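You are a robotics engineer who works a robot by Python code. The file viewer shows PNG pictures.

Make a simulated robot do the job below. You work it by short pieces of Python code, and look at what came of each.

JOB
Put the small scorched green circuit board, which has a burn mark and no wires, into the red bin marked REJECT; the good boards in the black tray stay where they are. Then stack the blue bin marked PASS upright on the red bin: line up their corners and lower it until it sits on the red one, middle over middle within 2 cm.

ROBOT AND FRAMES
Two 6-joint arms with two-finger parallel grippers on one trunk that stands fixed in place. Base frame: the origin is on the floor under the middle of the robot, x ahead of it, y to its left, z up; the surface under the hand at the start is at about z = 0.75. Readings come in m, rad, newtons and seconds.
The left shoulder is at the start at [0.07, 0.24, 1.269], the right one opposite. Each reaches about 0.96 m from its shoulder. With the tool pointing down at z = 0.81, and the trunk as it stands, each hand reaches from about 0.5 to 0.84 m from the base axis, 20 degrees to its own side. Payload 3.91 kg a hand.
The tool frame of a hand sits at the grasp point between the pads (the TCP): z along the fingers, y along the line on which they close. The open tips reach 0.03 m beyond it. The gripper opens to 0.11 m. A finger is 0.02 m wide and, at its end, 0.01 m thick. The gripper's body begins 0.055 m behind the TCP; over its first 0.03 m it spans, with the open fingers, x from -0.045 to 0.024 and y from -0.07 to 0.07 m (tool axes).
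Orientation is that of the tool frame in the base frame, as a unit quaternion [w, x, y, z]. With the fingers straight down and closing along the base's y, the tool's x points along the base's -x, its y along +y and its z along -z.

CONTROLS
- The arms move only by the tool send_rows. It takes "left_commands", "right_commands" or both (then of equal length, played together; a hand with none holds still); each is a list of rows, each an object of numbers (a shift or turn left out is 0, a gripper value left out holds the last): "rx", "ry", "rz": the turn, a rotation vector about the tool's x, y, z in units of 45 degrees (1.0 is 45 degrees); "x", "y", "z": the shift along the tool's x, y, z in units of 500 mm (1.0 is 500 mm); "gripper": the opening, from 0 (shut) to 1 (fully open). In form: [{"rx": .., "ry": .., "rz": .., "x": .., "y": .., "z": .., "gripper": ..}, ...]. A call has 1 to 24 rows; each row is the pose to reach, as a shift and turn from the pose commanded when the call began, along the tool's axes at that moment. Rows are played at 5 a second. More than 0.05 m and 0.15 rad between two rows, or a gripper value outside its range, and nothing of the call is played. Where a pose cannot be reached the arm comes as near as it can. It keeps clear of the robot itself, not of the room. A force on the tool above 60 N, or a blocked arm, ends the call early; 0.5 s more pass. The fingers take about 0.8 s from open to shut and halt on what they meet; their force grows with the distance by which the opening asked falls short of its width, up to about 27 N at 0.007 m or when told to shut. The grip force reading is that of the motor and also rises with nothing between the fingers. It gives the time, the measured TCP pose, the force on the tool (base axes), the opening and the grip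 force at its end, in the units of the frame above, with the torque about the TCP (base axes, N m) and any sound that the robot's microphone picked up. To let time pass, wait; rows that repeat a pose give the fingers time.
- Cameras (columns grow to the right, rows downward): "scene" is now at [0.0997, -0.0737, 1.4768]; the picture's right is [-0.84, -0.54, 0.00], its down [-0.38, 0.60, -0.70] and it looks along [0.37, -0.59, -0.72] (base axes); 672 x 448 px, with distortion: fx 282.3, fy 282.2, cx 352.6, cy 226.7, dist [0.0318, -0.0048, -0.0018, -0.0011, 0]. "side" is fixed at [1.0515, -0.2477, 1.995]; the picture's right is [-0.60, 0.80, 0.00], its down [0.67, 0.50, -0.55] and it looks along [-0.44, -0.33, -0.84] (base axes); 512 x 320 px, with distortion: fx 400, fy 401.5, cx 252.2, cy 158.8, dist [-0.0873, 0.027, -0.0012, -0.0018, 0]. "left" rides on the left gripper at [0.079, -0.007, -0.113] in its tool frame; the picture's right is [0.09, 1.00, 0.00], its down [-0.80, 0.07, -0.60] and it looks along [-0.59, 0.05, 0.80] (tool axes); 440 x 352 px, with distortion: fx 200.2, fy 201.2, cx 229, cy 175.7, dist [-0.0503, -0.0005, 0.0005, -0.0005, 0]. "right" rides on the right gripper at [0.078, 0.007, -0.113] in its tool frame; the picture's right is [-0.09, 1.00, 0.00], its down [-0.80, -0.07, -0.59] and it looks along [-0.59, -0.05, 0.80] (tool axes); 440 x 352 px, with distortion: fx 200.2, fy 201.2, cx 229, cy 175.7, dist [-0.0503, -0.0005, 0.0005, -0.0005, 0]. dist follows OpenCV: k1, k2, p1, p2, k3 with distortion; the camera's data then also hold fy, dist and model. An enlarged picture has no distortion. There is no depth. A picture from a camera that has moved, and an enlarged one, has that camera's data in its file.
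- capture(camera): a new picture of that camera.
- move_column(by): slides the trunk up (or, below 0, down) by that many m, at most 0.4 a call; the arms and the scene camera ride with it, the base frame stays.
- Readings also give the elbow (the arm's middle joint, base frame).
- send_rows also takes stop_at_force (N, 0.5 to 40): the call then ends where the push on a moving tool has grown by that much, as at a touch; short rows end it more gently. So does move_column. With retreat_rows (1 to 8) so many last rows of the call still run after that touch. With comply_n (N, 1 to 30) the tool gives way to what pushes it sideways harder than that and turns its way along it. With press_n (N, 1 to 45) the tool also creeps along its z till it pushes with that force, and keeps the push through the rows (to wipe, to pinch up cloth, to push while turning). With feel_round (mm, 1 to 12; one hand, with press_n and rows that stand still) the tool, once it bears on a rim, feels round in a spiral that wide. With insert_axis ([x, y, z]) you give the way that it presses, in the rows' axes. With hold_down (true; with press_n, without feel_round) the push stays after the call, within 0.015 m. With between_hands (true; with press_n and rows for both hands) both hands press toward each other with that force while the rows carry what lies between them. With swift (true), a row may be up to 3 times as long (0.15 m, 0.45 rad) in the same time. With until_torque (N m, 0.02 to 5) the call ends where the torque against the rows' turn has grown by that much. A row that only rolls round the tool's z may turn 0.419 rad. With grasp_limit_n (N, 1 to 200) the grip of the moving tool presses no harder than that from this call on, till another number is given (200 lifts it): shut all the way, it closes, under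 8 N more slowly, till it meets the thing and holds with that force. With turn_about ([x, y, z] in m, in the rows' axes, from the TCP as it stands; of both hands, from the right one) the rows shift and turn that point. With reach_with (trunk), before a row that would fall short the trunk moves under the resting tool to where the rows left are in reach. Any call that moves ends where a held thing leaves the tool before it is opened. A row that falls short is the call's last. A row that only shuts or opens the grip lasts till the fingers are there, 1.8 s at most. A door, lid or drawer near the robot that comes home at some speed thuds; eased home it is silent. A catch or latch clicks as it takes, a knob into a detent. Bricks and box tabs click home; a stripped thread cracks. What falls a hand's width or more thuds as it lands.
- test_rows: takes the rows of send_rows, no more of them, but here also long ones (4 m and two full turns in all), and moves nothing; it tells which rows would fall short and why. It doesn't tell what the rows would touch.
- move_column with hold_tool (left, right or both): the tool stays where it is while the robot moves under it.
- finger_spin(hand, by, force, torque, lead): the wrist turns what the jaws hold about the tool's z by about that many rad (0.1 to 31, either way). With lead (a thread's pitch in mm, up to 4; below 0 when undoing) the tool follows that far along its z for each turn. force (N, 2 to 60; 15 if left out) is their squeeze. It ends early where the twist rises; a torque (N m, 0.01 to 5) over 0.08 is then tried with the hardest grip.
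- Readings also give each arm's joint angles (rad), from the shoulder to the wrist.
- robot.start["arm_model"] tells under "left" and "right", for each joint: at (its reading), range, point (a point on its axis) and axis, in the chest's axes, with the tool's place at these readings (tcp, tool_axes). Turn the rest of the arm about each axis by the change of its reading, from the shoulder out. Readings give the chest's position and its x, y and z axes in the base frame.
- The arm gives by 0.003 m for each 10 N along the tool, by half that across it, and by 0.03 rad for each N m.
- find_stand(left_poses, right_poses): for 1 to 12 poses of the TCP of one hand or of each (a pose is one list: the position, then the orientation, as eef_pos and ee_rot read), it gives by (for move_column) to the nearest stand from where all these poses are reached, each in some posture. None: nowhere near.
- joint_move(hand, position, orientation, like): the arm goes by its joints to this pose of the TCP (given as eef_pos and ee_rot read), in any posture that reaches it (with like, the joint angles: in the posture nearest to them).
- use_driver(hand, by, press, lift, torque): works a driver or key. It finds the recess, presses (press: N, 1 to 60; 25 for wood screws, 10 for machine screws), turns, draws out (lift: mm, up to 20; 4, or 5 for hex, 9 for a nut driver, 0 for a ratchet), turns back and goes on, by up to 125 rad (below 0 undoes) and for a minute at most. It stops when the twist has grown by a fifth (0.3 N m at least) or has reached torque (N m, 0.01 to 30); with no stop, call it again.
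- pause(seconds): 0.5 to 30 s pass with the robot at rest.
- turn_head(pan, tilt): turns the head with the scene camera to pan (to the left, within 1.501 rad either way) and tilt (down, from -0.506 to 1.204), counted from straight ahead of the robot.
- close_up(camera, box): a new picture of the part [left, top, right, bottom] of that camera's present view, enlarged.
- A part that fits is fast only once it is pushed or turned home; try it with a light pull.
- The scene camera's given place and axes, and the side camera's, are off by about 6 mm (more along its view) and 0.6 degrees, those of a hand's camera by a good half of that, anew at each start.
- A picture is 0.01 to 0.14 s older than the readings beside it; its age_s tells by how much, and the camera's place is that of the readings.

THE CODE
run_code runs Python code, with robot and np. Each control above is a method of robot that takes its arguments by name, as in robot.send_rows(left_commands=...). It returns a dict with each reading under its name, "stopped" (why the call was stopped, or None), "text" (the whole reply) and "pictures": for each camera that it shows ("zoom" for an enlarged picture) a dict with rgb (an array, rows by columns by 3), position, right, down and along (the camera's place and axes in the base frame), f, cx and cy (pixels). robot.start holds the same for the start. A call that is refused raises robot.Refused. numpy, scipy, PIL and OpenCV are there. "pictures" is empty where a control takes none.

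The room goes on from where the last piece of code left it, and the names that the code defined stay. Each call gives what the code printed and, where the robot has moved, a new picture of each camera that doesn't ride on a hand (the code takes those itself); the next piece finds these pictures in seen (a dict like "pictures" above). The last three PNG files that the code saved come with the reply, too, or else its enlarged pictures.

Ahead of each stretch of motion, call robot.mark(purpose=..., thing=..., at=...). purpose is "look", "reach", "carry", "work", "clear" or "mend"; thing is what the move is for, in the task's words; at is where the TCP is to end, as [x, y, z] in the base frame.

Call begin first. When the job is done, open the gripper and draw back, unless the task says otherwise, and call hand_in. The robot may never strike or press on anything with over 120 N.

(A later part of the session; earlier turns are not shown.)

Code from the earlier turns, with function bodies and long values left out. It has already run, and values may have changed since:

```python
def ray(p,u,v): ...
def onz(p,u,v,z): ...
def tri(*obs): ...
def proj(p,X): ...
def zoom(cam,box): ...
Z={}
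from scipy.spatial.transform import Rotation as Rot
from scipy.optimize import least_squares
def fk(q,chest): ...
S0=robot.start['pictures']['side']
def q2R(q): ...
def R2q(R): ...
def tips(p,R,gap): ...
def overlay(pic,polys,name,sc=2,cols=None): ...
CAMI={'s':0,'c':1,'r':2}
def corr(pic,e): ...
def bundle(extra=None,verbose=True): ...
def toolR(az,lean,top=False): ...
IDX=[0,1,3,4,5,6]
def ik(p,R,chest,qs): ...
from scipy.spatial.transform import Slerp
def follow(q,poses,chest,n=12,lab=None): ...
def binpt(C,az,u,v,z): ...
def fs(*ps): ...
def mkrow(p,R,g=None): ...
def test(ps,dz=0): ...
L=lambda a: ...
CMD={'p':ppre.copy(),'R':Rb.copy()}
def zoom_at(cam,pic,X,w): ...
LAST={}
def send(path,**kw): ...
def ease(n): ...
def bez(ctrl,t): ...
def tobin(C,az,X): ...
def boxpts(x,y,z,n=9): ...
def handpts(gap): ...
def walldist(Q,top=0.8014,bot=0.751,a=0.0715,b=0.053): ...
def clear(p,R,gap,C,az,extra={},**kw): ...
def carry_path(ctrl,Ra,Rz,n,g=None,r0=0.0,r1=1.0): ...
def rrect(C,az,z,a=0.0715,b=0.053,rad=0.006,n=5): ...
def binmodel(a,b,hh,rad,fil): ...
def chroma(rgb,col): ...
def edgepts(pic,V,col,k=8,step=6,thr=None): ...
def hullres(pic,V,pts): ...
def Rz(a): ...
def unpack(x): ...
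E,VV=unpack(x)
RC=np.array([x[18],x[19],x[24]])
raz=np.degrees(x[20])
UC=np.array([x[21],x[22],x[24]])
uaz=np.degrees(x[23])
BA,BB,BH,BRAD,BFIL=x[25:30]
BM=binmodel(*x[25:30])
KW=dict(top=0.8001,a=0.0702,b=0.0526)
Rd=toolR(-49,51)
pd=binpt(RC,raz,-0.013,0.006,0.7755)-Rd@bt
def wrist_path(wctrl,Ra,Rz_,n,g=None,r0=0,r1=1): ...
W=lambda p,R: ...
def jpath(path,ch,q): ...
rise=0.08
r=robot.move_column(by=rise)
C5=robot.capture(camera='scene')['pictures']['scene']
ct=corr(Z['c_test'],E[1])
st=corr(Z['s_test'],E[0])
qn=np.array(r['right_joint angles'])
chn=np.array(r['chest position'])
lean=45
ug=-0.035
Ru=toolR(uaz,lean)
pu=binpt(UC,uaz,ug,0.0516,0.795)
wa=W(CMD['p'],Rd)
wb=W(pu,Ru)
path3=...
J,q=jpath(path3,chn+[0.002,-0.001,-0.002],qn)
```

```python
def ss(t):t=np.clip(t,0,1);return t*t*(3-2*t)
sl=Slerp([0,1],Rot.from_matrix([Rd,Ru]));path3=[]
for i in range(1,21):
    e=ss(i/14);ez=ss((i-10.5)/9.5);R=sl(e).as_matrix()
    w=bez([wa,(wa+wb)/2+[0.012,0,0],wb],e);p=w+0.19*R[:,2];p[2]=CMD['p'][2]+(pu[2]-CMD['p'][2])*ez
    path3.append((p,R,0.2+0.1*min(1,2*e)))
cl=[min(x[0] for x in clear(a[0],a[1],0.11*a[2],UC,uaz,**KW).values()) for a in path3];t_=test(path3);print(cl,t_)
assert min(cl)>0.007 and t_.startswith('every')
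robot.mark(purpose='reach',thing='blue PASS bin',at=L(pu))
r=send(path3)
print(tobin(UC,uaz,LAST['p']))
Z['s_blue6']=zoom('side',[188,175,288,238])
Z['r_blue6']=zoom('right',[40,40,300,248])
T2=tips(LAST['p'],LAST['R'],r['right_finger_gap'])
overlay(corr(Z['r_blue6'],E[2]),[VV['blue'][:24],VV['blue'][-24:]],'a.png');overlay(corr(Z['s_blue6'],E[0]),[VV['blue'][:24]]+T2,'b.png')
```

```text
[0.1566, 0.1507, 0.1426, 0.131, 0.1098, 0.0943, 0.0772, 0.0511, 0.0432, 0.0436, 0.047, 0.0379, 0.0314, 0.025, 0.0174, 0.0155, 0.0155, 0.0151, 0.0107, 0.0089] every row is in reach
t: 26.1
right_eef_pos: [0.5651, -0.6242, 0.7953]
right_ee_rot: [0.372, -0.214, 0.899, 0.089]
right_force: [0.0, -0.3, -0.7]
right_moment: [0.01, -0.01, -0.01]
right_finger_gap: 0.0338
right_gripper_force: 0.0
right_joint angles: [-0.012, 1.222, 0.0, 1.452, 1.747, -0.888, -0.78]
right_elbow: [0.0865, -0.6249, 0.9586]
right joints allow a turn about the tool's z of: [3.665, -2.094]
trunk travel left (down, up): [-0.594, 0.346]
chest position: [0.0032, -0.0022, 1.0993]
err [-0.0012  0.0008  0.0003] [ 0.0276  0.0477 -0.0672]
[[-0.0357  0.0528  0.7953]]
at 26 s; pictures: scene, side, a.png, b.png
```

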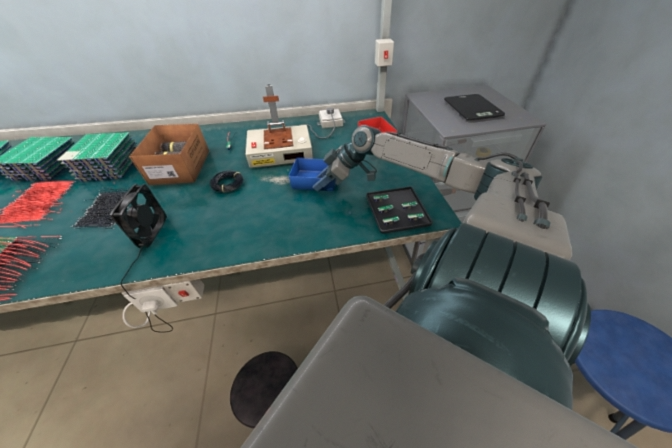

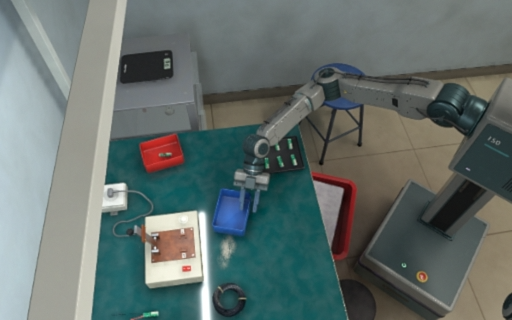

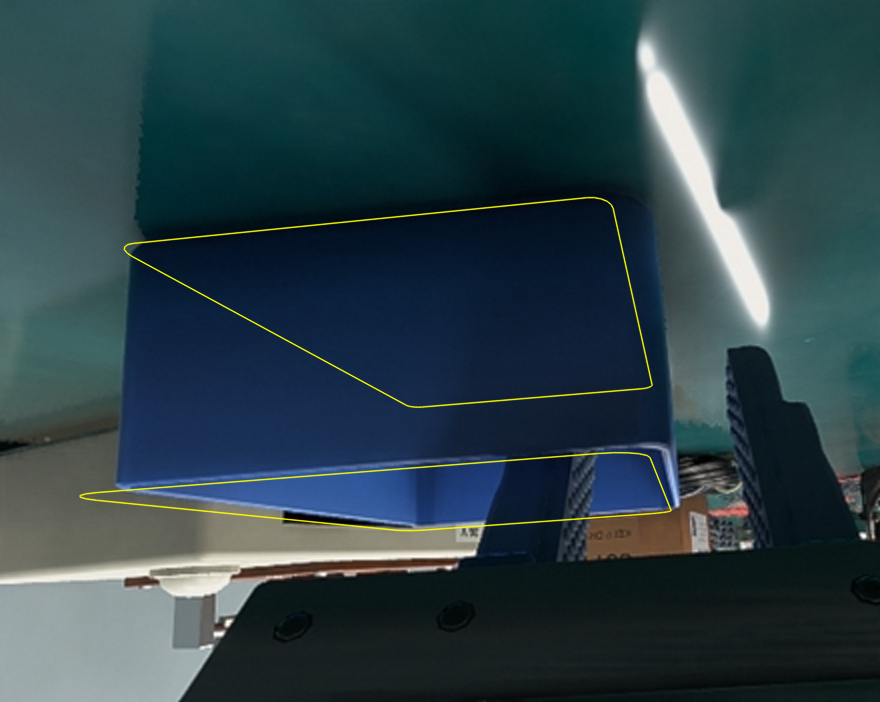

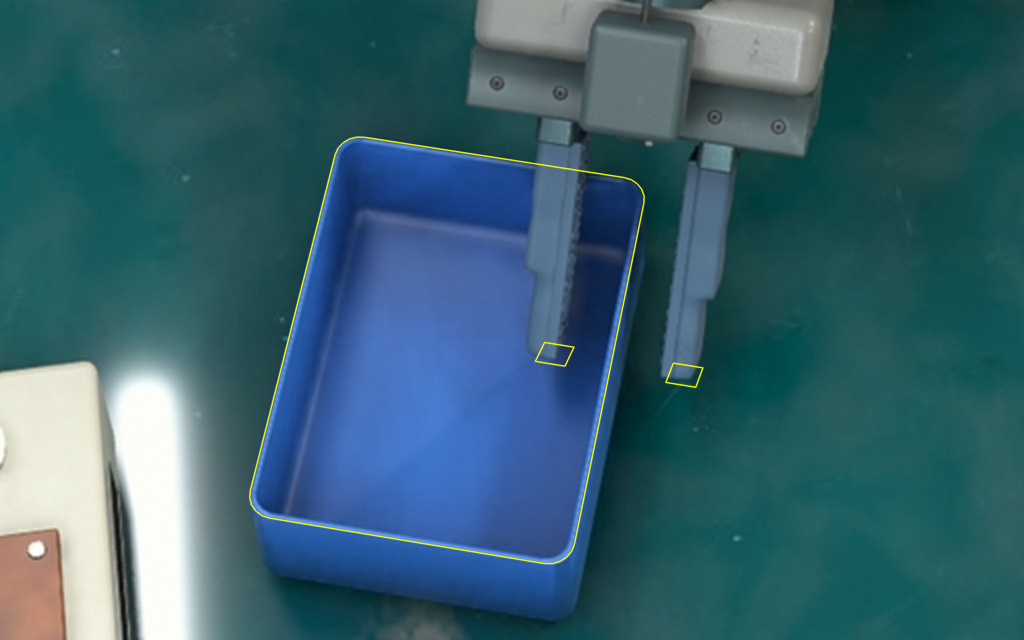

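```python
r=send([(pu,Ru,0.0)],grasp_limit_n=200)
qn=np.array(r['right_joint angles']);chn=np.array(r['chest position'])
Z['s_blue7']=zoom('side',[188,175,288,238])
Z['r_blue7']=zoom('right',[40,40,300,248])
C7=robot.capture(camera='scene')['pictures']['scene']
Z['c_blue7']=zoom_at('scene',C7,UC-[0,0,.02],100)
PG7=(LAST['p'].copy(),LAST['R'].copy())
overlay(corr(Z['r_blue7'],E[2]),[],'a.png');overlay(corr(Z['s_blue7'],E[0]),[VV['blue'][:24]],'b.png');overlay(corr(Z['c_blue7'],E[1]),[VV['blue'][:24]],'c.png')
UB=(boxpts((-.071,.074),(-.053,.055),(-.05,0),12)@Rz(np.radians(uaz)).T+UC-pu)@Ru
ta=np.array([0.6994,-0.7412]);tb=np.array([0.8162,-0.8603]);td=(tb-ta)/np.linalg.norm(tb-ta);tl=np.array([-td[1],td[0]])
def testerdist(Q):
    a=(Q[:,:2]-ta)@td;b=(Q[:,:2]-ta)@tl
    d=np.sqrt(np.maximum(np.maximum(-a-.003,a-.17),0)**2+np.maximum(np.maximum(-b-.003,b-.225),0)**2+np.maximum(Q[:,2]-.809,0)**2).min()
    return min(d,np.linalg.norm(Q-[0.748,-0.751,0.81],axis=1).min()-0.015,np.linalg.norm(Q-[0.783,-0.708,0.82],axis=1).min()-0.022)
Rs=toolR(raz,lean);ps_=binpt(RC,raz,ug-0.003,0.0516,0.845)
ph=ps_+[0,0,0.015]
w0=W(pu,Ru);w1=W(ph,Rs);sl=Slerp([0,1],Rot.from_matrix([Ru,Rs]));path4=[]
for i in range(1,25):
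    e=ss((i-3.5)/19);R=sl(e).as_matrix()
    p=bez([w0,(w0+w1)/2+[0.012,0,0],w1],e)+0.19*R[:,2];p[2]=pu[2]+0.085*ss(i/8.5)+(ph[2]-pu[2]-0.085)*ss((i-16)/8)
    path4.append((p,R,None))
print(np.round([testerdist(a[0]+UB@a[1].T) for a in path4],3))
print(np.round([walldist(tobin(RC,raz,a[0]+UB@a[1].T),**KW) for a in path4],3))
J,q=jpath(path4,chn+[0.002,-0.001,-0.002],qn);print(J[:,1].round(2));print(test(path4))
```

```text
t: 26.9
right_eef_pos: [0.5646, -0.6238, 0.7953]
right_ee_rot: [0.371, -0.214, 0.899, 0.09]
right_force: [0.0, 0.2, 0.1]
right_mean force: [0.27, -0.28, -0.16]
right_moment: [-0.02, -0.01, 0.0]
right_finger_gap: 0.0024
right_gripper_force: 27.1
right_joint angles: [-0.016, 1.225, 0.0, 1.454, 1.751, -0.887, -0.78]
right_elbow: [0.0883, -0.6258, 0.9614]
right joints allow a turn about the tool's z of: [3.665, -2.094]
trunk travel left (down, up): [-0.594, 0.346]
chest position: [0.0032, -0.0021, 1.0993]
err [-0.0017  0.0012  0.0003] [ 0.106   0.1753 -0.0143]
[0.041 0.041 0.041 0.04  0.034 0.024 0.02  0.025 0.026 0.026 0.026 0.026
 0.035 0.055 0.078 0.101 0.124 0.146 0.164 0.179 0.19  0.196 0.197 0.197]
[0.195 0.195 0.195 0.195 0.19  0.181 0.169 0.153 0.134 0.114 0.092 0.071
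 0.053 0.038 0.035 0.035 0.034 0.032 0.029 0.025 0.021 0.018 0.016 0.015]
[1.21 1.23 1.26 1.3  1.32 1.34 1.34 1.32 1.29 1.26 1.23 1.2  1.17 1.15
 1.13 1.11 1.09 1.07 1.06 1.05 1.04 1.03 1.03 1.03]
every row is in reach
at 27 s; pictures: scene, side, a.png, b.png, c.png
```

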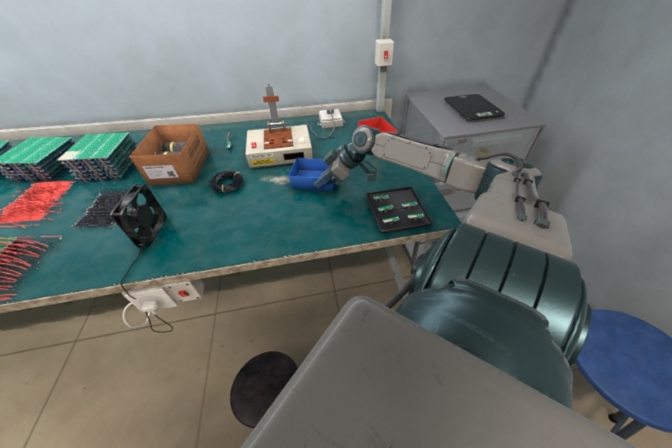

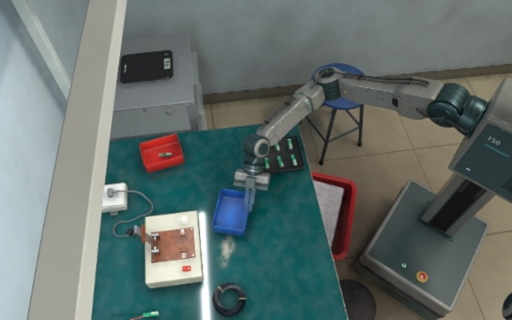

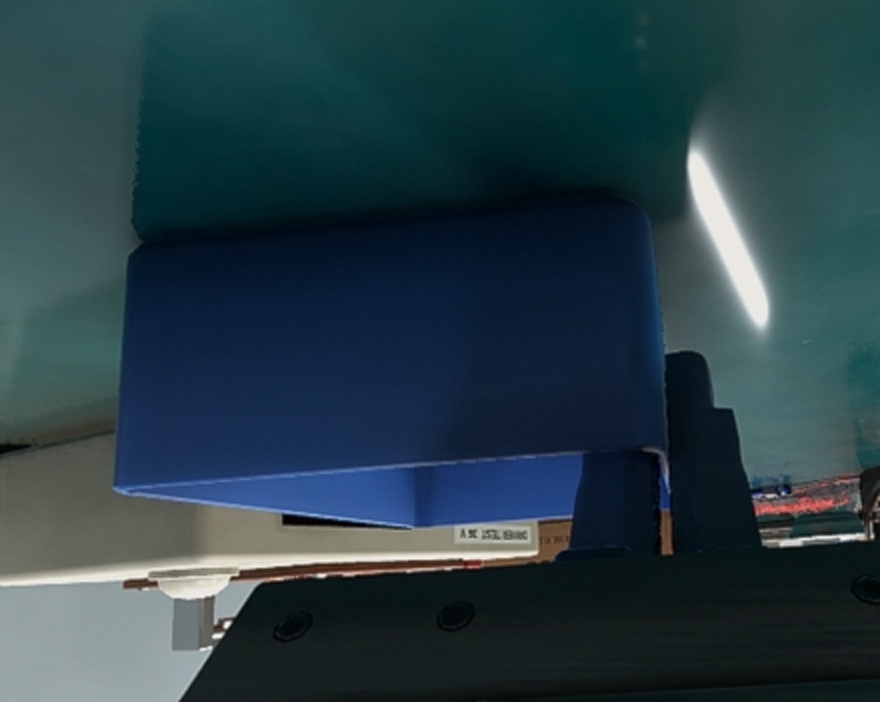

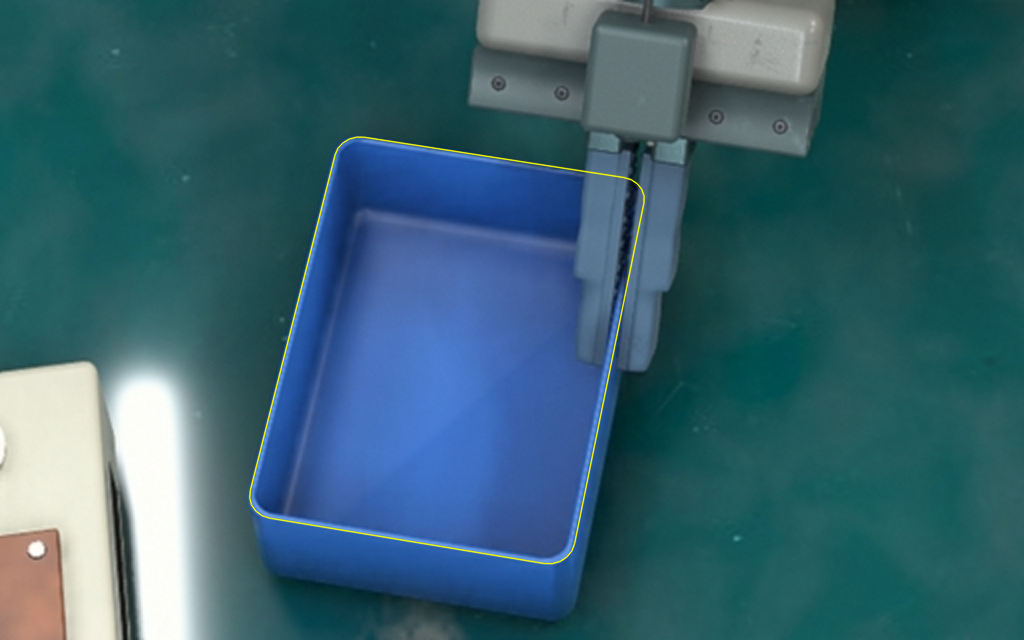

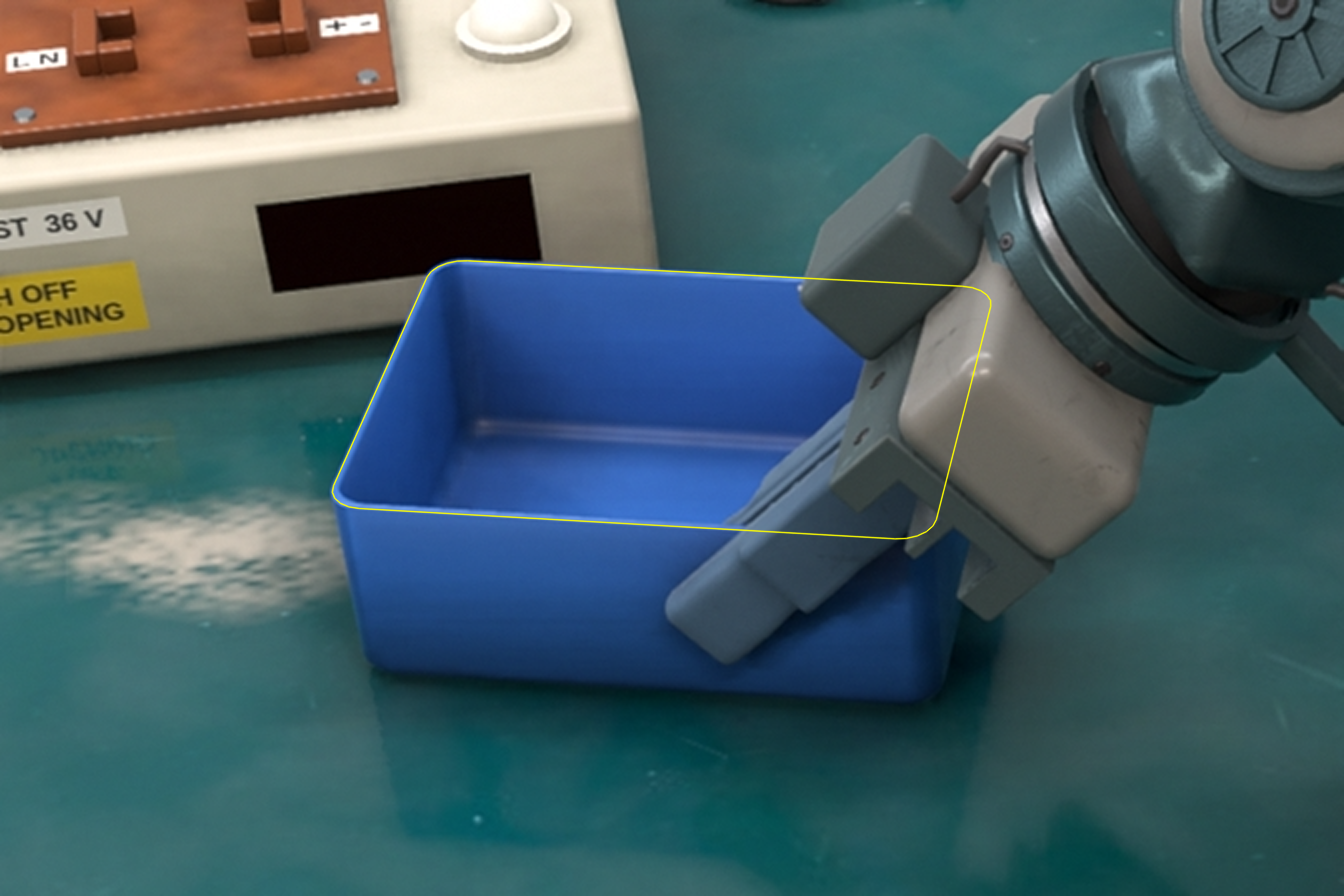

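```python
ps_=binpt(RC,raz,ug-0.001,0.0516,0.845);ph=ps_+[0,0,0.015]
robot.mark(purpose='carry',thing='blue PASS bin onto the red REJECT bin',at=L(ps_))
pl=pu+[0,0,0.07]
r=send([(pu+(pl-pu)*t,Ru,None) for t in ease(6)])
Z['r_blue8']=zoom('right',[40,40,300,248])
m7=chroma(Z['r_blue7']['rgb'],'blue')>14;m8=chroma(Z['r_blue8']['rgb'],'blue')>14
iou=(m7&m8)[90:275,40:335].sum()/(m7|m8)[90:275,40:335].sum();print('overlap',iou)
overlay(Z['r_blue8'],[],'a.png')
if r['stopped'] is None and iou>0.85:
    w0=W(pl,Ru);w1=W(ph,Rs);path4=[]
    for i in range(1,19):
        e=ss(i/17);R=sl(e).as_matrix()
        p=bez([w0,(w0+w1)/2+[0.012,0,0],w1],e)+0.19*R[:,2];p[2]=pl[2]+0.015*ss(i/4)+(ph[2]-pl[2]-0.015)*ss((i-10)/8)
        path4.append((p,R,None))
    t_=test(path4);print(t_);assert t_.startswith('every')
    r=send(path4)
    Z['r_st9']=zoom('right',[20,0,340,256])
    Z['s_st9']=zoom('side',[112,118,206,177])
    C9=robot.capture(camera='scene')['pictures']['scene']
    Z['c_st9']=zoom_at('scene',C9,RC,100)
    overlay(Z['r_st9'],[],'a.png',3);overlay(Z['s_st9'],[],'b.png');overlay(Z['c_st9'],[],'c.png')
```

```text
t: 29.0
right_eef_pos: [0.5662, -0.6253, 0.866]
right_ee_rot: [0.371, -0.213, 0.899, 0.089]
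right_force: [0.0, 0.0, 0.0]
right_moment: [0.04, 0.06, -0.01]
right_finger_gap: 0.0024
right_gripper_force: 27.1
right_joint angles: [-0.058, 1.405, 0.0, 1.513, 1.897, -0.852, -0.724]
right_elbow: [0.0847, -0.6417, 1.029]
right joints allow a turn about the tool's z of: [3.665, -2.269]
trunk travel left (down, up): [-0.594, 0.346]
chest position: [0.0033, -0.0023, 1.0993]
err [-0.0001 -0.0003  0.001 ] [ 0.0457  0.161  -0.16  ]
overlap 0.9595484014100131
every row is in reach
t: 33.6
right_eef_pos: [0.5889, -0.9482, 0.8605]
right_ee_rot: [0.366, 0.273, 0.883, -0.11]
right_force: [-0.5, 0.3, -0.1]
right_moment: [0.05, -0.02, 0.03]
right_finger_gap: 0.0024
right_gripper_force: 26.8
right_joint angles: [0.897, 1.031, 0.0, 0.497, 0.806, -0.908, -0.333]
right_elbow: [0.2478, -0.5915, 0.9814]
right joints allow a turn about the tool's z of: [3.316, -2.618]
trunk travel left (down, up): [-0.594, 0.346]
chest position: [0.0037, -0.0026, 1.0993]
err [-0.0002  0.0003  0.0005] [ 0.3039 -0.1211 -0.049 ]
at 34 s; pictures: scene, side, a.png, b.png, c.png
```

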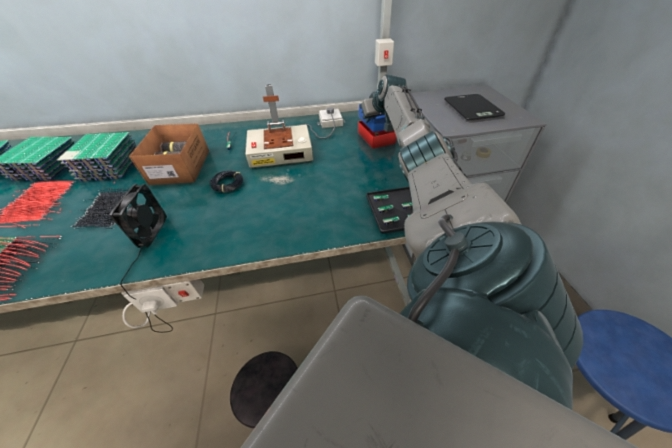

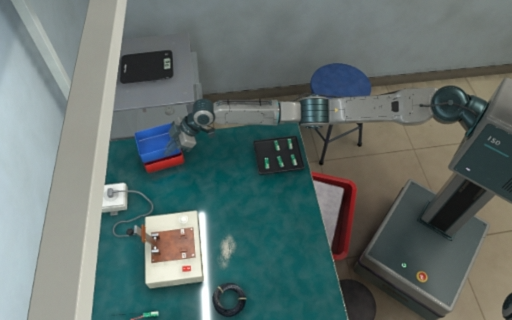

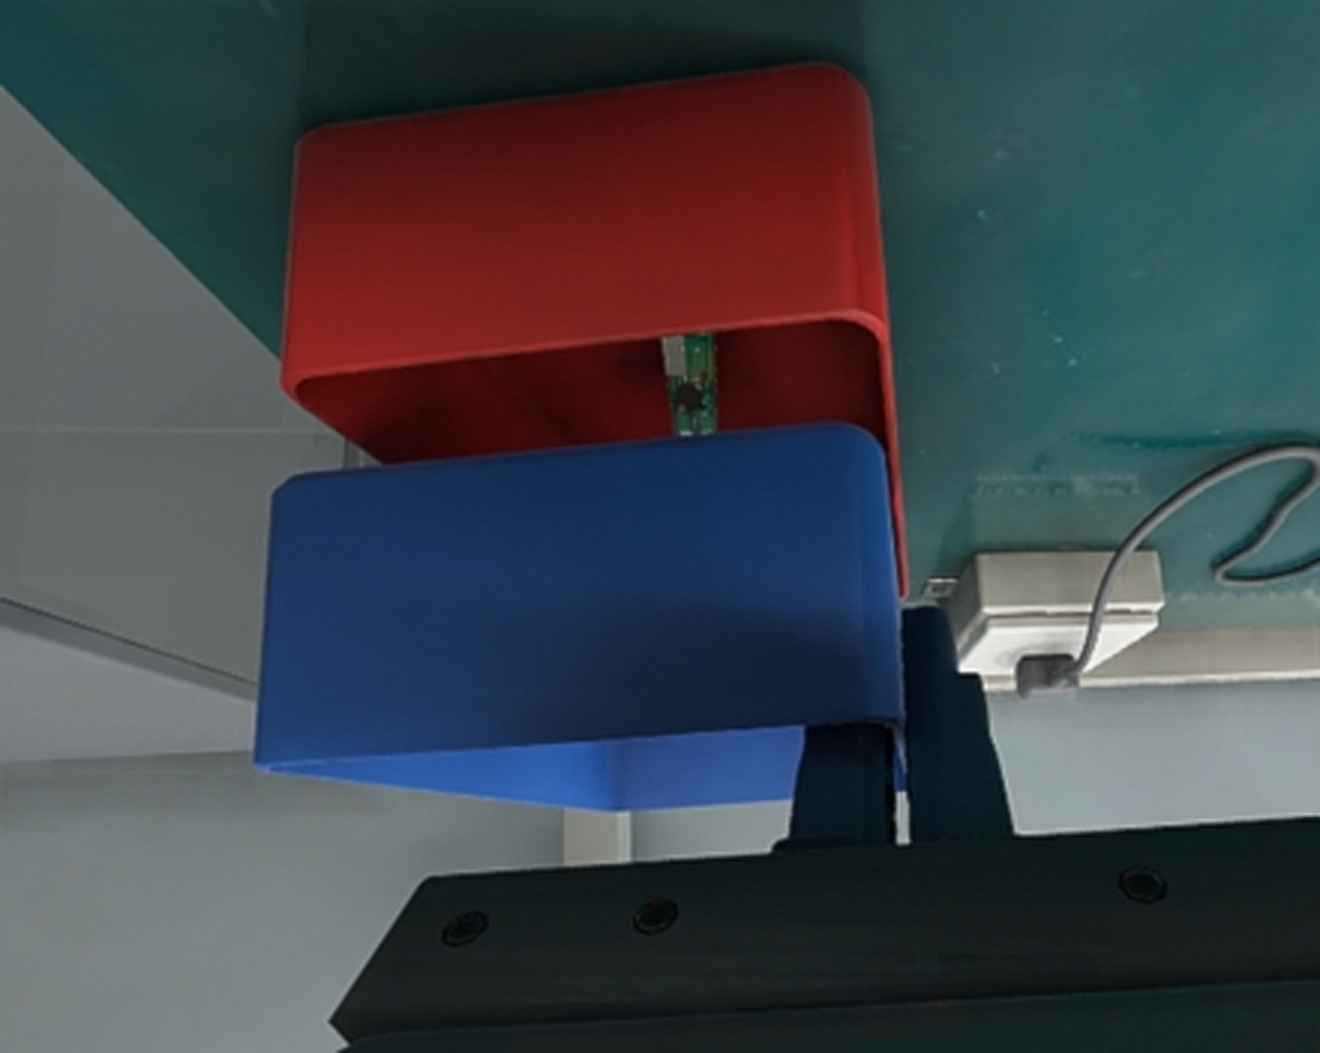

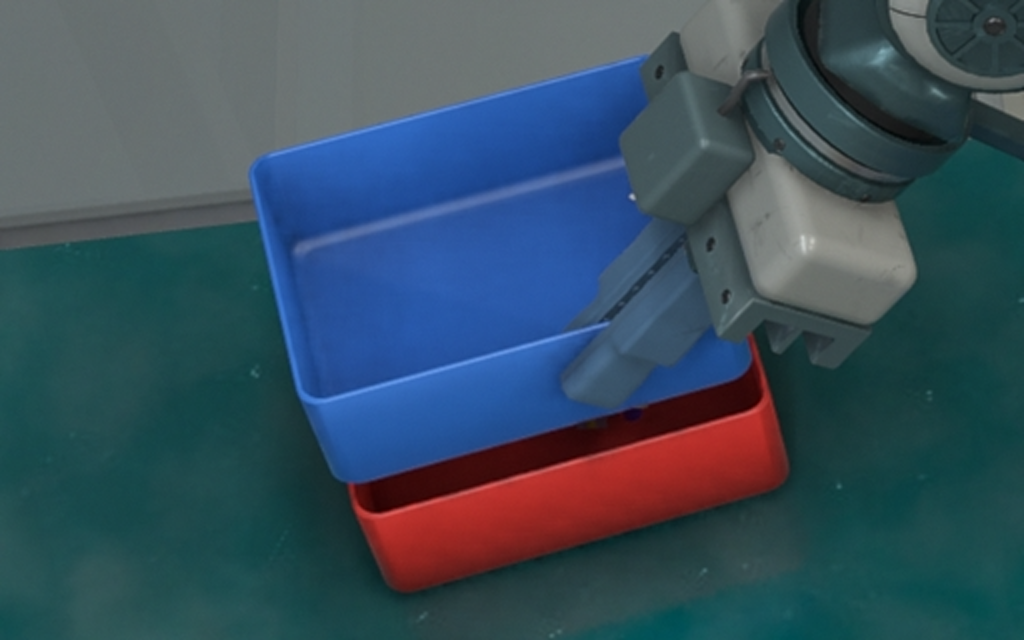

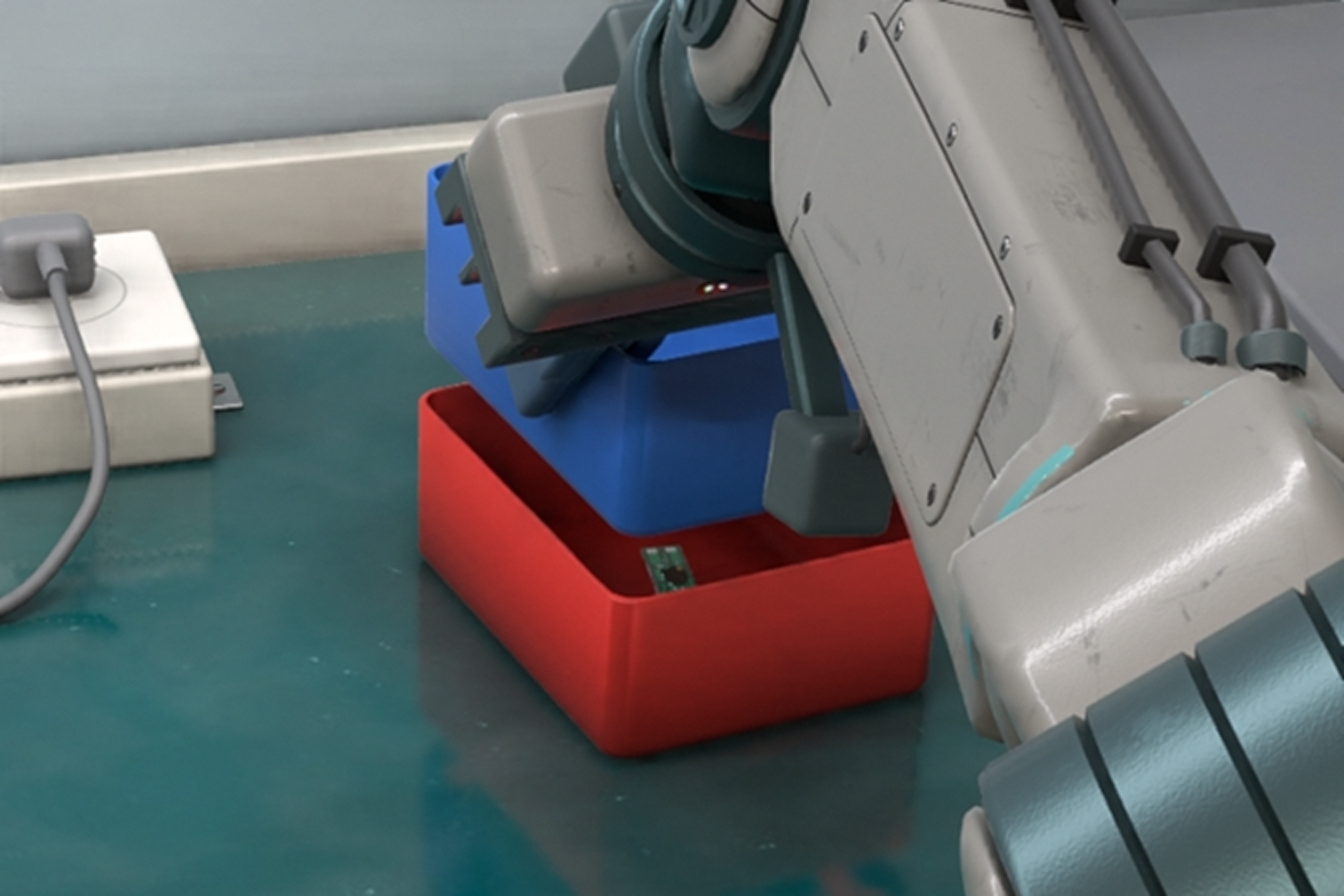

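```python
Rr=Rz(np.radians(raz));VR=BM@Rr.T+RC
def bluepts(b):  # b: offset of blue's bottom centre from red's rim centre (red axes), rotvec
    return ((BM+[0,0,BH])@Rot.from_rotvec(b[3:]).as_matrix().T+b[:3])@Rr.T+RC
def fitstack(keys,b0,excl={},show=True):
    n=len(keys);x=np.r_[b0,np.zeros(6*n)];base=[corr(Z[k],E[CAMI[k[0]]]) for k in keys]
    sg=np.array([[.003,.003,.003,.003,.003,.003] if k[0]!='s' else [.0005,.0005,.0005,.0003,.0003,.0003] for k in keys])
    for it in range(4):
        EPs=[]
        for i,k in enumerate(keys):
            pic=corr(base[i],x[6+6*i:12+6*i]);e=[]
            for V,c_ in((VR,'red'),(bluepts(x[:6]),'blue')):
                pts=edgepts(pic,V,c_,k=[12,8,5,5][it],step=5,thr=30 if c_=='red' else 16)
                for (l,t,rr,bb) in excl.get((k[0],c_),[]):
                    pts=pts[~((pts[:,0]>l)&(pts[:,0]<rr)&(pts[:,1]>t)&(pts[:,1]<bb))]
                e.append(pts)
            EPs.append(e)
        def res(x,det=False):
            r=list((x[6:].reshape(n,6)/sg).ravel());VB=bluepts(x[:6])
            for i,k in enumerate(keys):
                pic=corr(base[i],x[6+6*i:12+6*i])
                for V,pts in zip((VR,VB),EPs[i]):
                    if len(pts)==0:continue
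                    e=hullres(pic,V,pts)
                    if det:print(k,len(e),e.mean().round(2),e.std().round(2))
                    r+=list(e/np.sqrt(np.sqrt(1+4*e*e))/np.where(pts[:,2],2,1))
            return np.array(r)
        x=least_squares(res,x,x_scale=0.003).x
    res(x,True);print('offset mm',x[:3]*1000,'deg',np.degrees(x[3:6]));print(x[6:].reshape(n,6))
    if show:
        for i,k in enumerate(keys[:3]):
            pic=dict(corr(base[i],x[6+6*i:12+6*i]));im=pic['rgb'].copy()
            for pts in EPs[i]:
                for u,v,_ in pts:im[int(round(v)),int(round(u))]=255
            pic['rgb']=im;overlay(pic,[VR[:24],bluepts(x[:6])[:24]],'abc'[i]+'.png',3 if k[0]=='r' else 2)
    return x[:6]
EX={('s','blue'):[(305,0,512,172)],('c','blue'):[(218,0,672,182),(245,0,290,215),(378,0,672,448)],('c','red'):[(226,0,672,300)],('r','blue'):[(255,195,440,352)]}
b9=fitstack(['r_st9','s_st9','c_st9'],np.array([0,-0.002,0.016,0,0,0]),EX)
```

```text
r_st9 100 -0.13 0.3
r_st9 111 0.13 0.3
s_st9 70 -0.0 0.32
s_st9 119 0.05 0.18
c_st9 93 0.0 0.2
c_st9 58 0.04 0.32
offset mm [ 2.5025 -2.6785 15.6686] deg [-0.148   0.0755 -0.0244]
[[-0.0027  0.0017  0.0012  0.0016 -0.0012 -0.0006]
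 [-0.0001 -0.0001  0.0001  0.     -0.      0.    ]
 [ 0.0003 -0.0003 -0.001  -0.0008  0.0005 -0.0019]]
at 34 s; pictures: a.png, b.png, c.png
```

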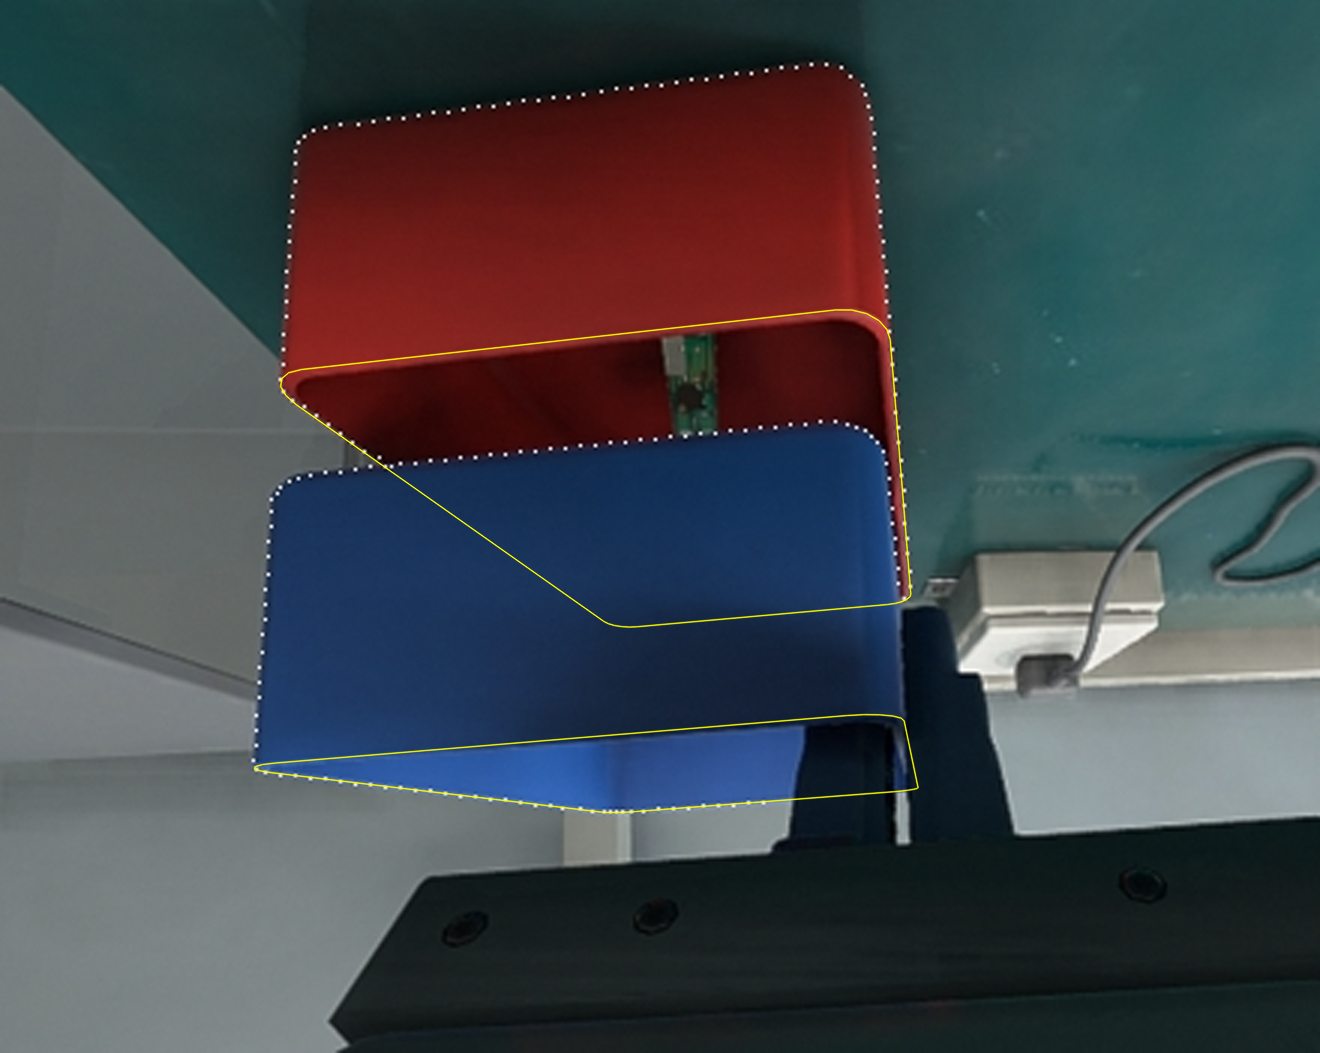

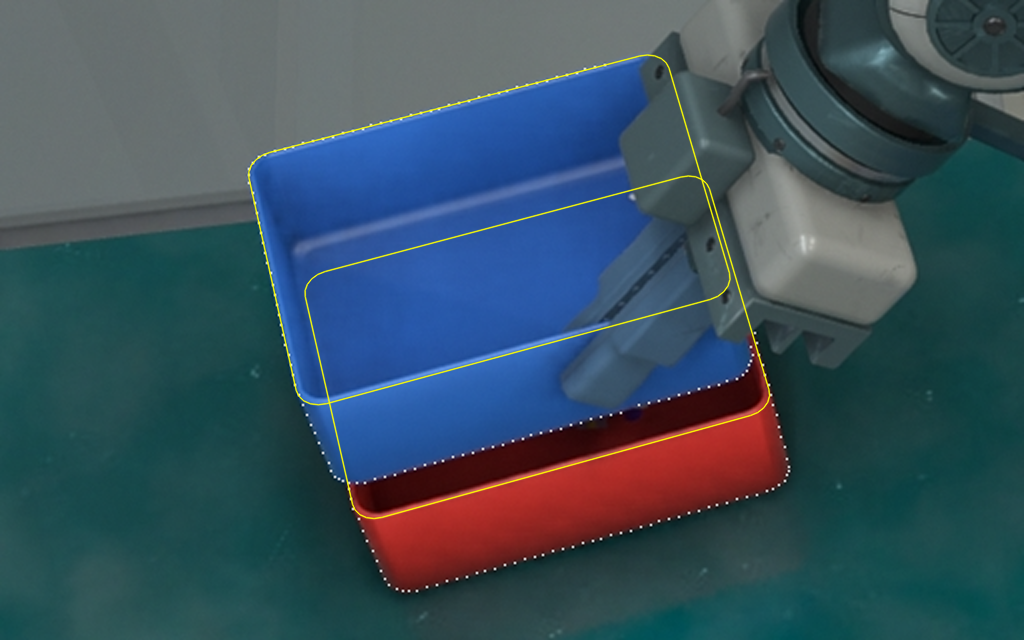

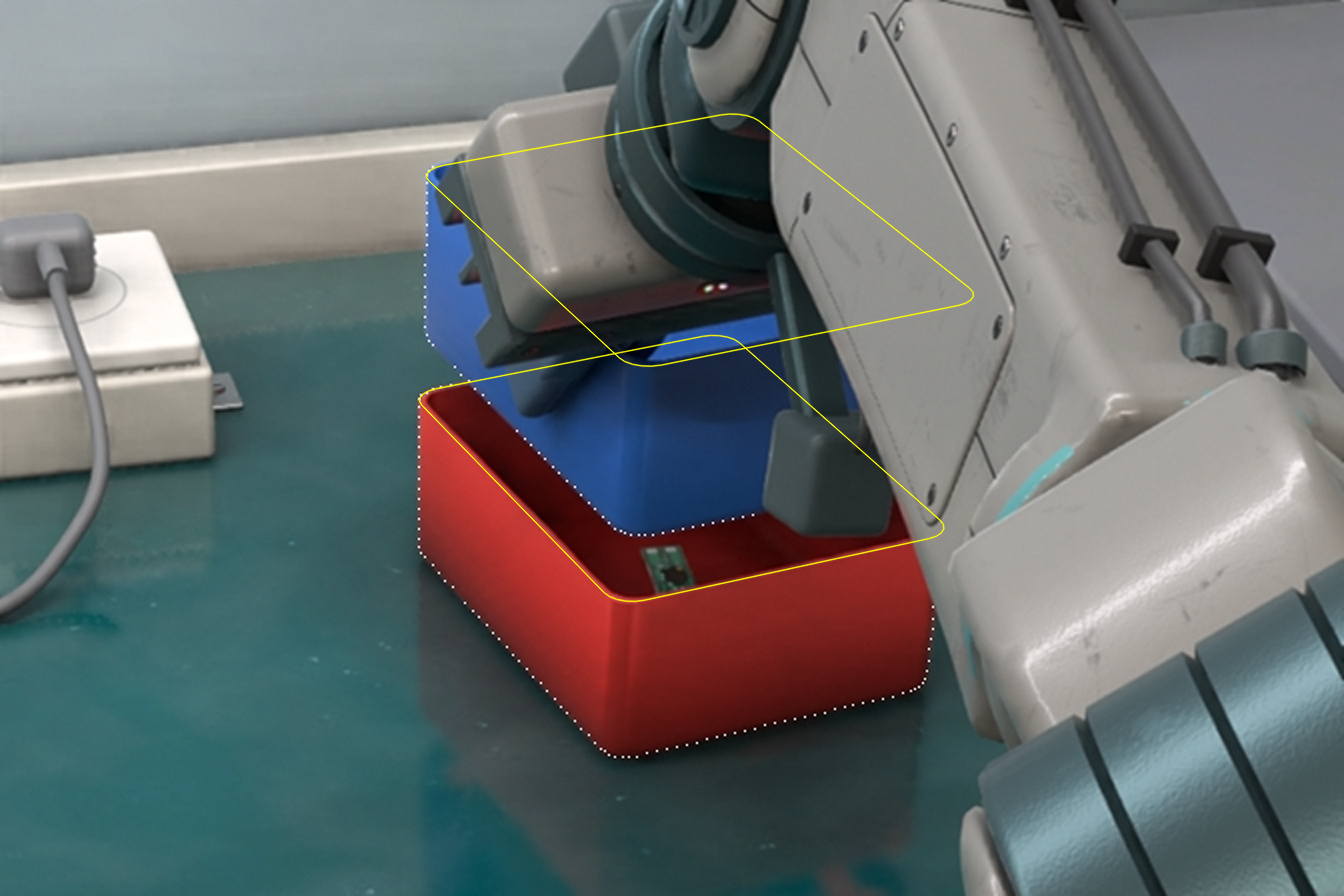

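```python
pa_=CMD['p'].copy();dxy=-Rr@np.array([b9[0],b9[1],0]);dz=-(b9[2]-0.005)
robot.mark(purpose='carry',thing='blue PASS bin onto the red REJECT bin',at=L(pa_+dxy+[0,0,-b9[2]]))
r=send([(pa_+dxy*min(1,1.4*t)+[0,0,dz*t],Rs,None) for t in ease(4)])
def look(n):
    Z[f'r_st{n}']=zoom('right',[20,0,340,256]);Z[f's_st{n}']=zoom('side',[112,118,206,177]);Z[f'c_st{n}']=zoom_at('scene',C9,RC,100)
    return [f'r_st{n}',f's_st{n}',f'c_st{n}']
b10=fitstack(look(10),np.array([0,0,0.005,0,0,0]),EX)
```

```text
t: 34.8
right_eef_pos: [0.5884, -0.9461, 0.8484]
right_ee_rot: [0.366, 0.272, 0.883, -0.11]
right_force: [0.2, -0.1, -0.9]
right_moment: [0.02, 0.02, -0.01]
right_finger_gap: 0.0024
right_gripper_force: 26.8
right_joint angles: [0.864, 1.028, 0.0, 0.508, 0.826, -0.892, -0.325]
right_elbow: [0.2464, -0.5909, 0.9758]
right joints allow a turn about the tool's z of: [3.316, -2.618]
trunk travel left (down, up): [-0.594, 0.346]
chest position: [0.0037, -0.0026, 1.0993]
err [-0.0001 -0.0012 -0.0009] [ 0.2621 -0.1082  0.0522]
r_st10 81 -0.05 0.3
r_st10 111 0.12 0.33
s_st10 63 -0.05 0.31
s_st10 118 0.07 0.15
c_st10 88 -0.01 0.21
c_st10 65 0.01 0.32
offset mm [0.4679 0.2294 4.6734] deg [-0.1635  0.076   0.0222]
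[[-0.0017  0.0025  0.0002  0.0009 -0.0005  0.0003]
 [-0.0001 -0.0001  0.      0.     -0.      0.    ]
 [ 0.0004  0.     -0.0011 -0.0004  0.0003 -0.0013]]
at 35 s; pictures: scene, side, a.png, b.png, c.png
```

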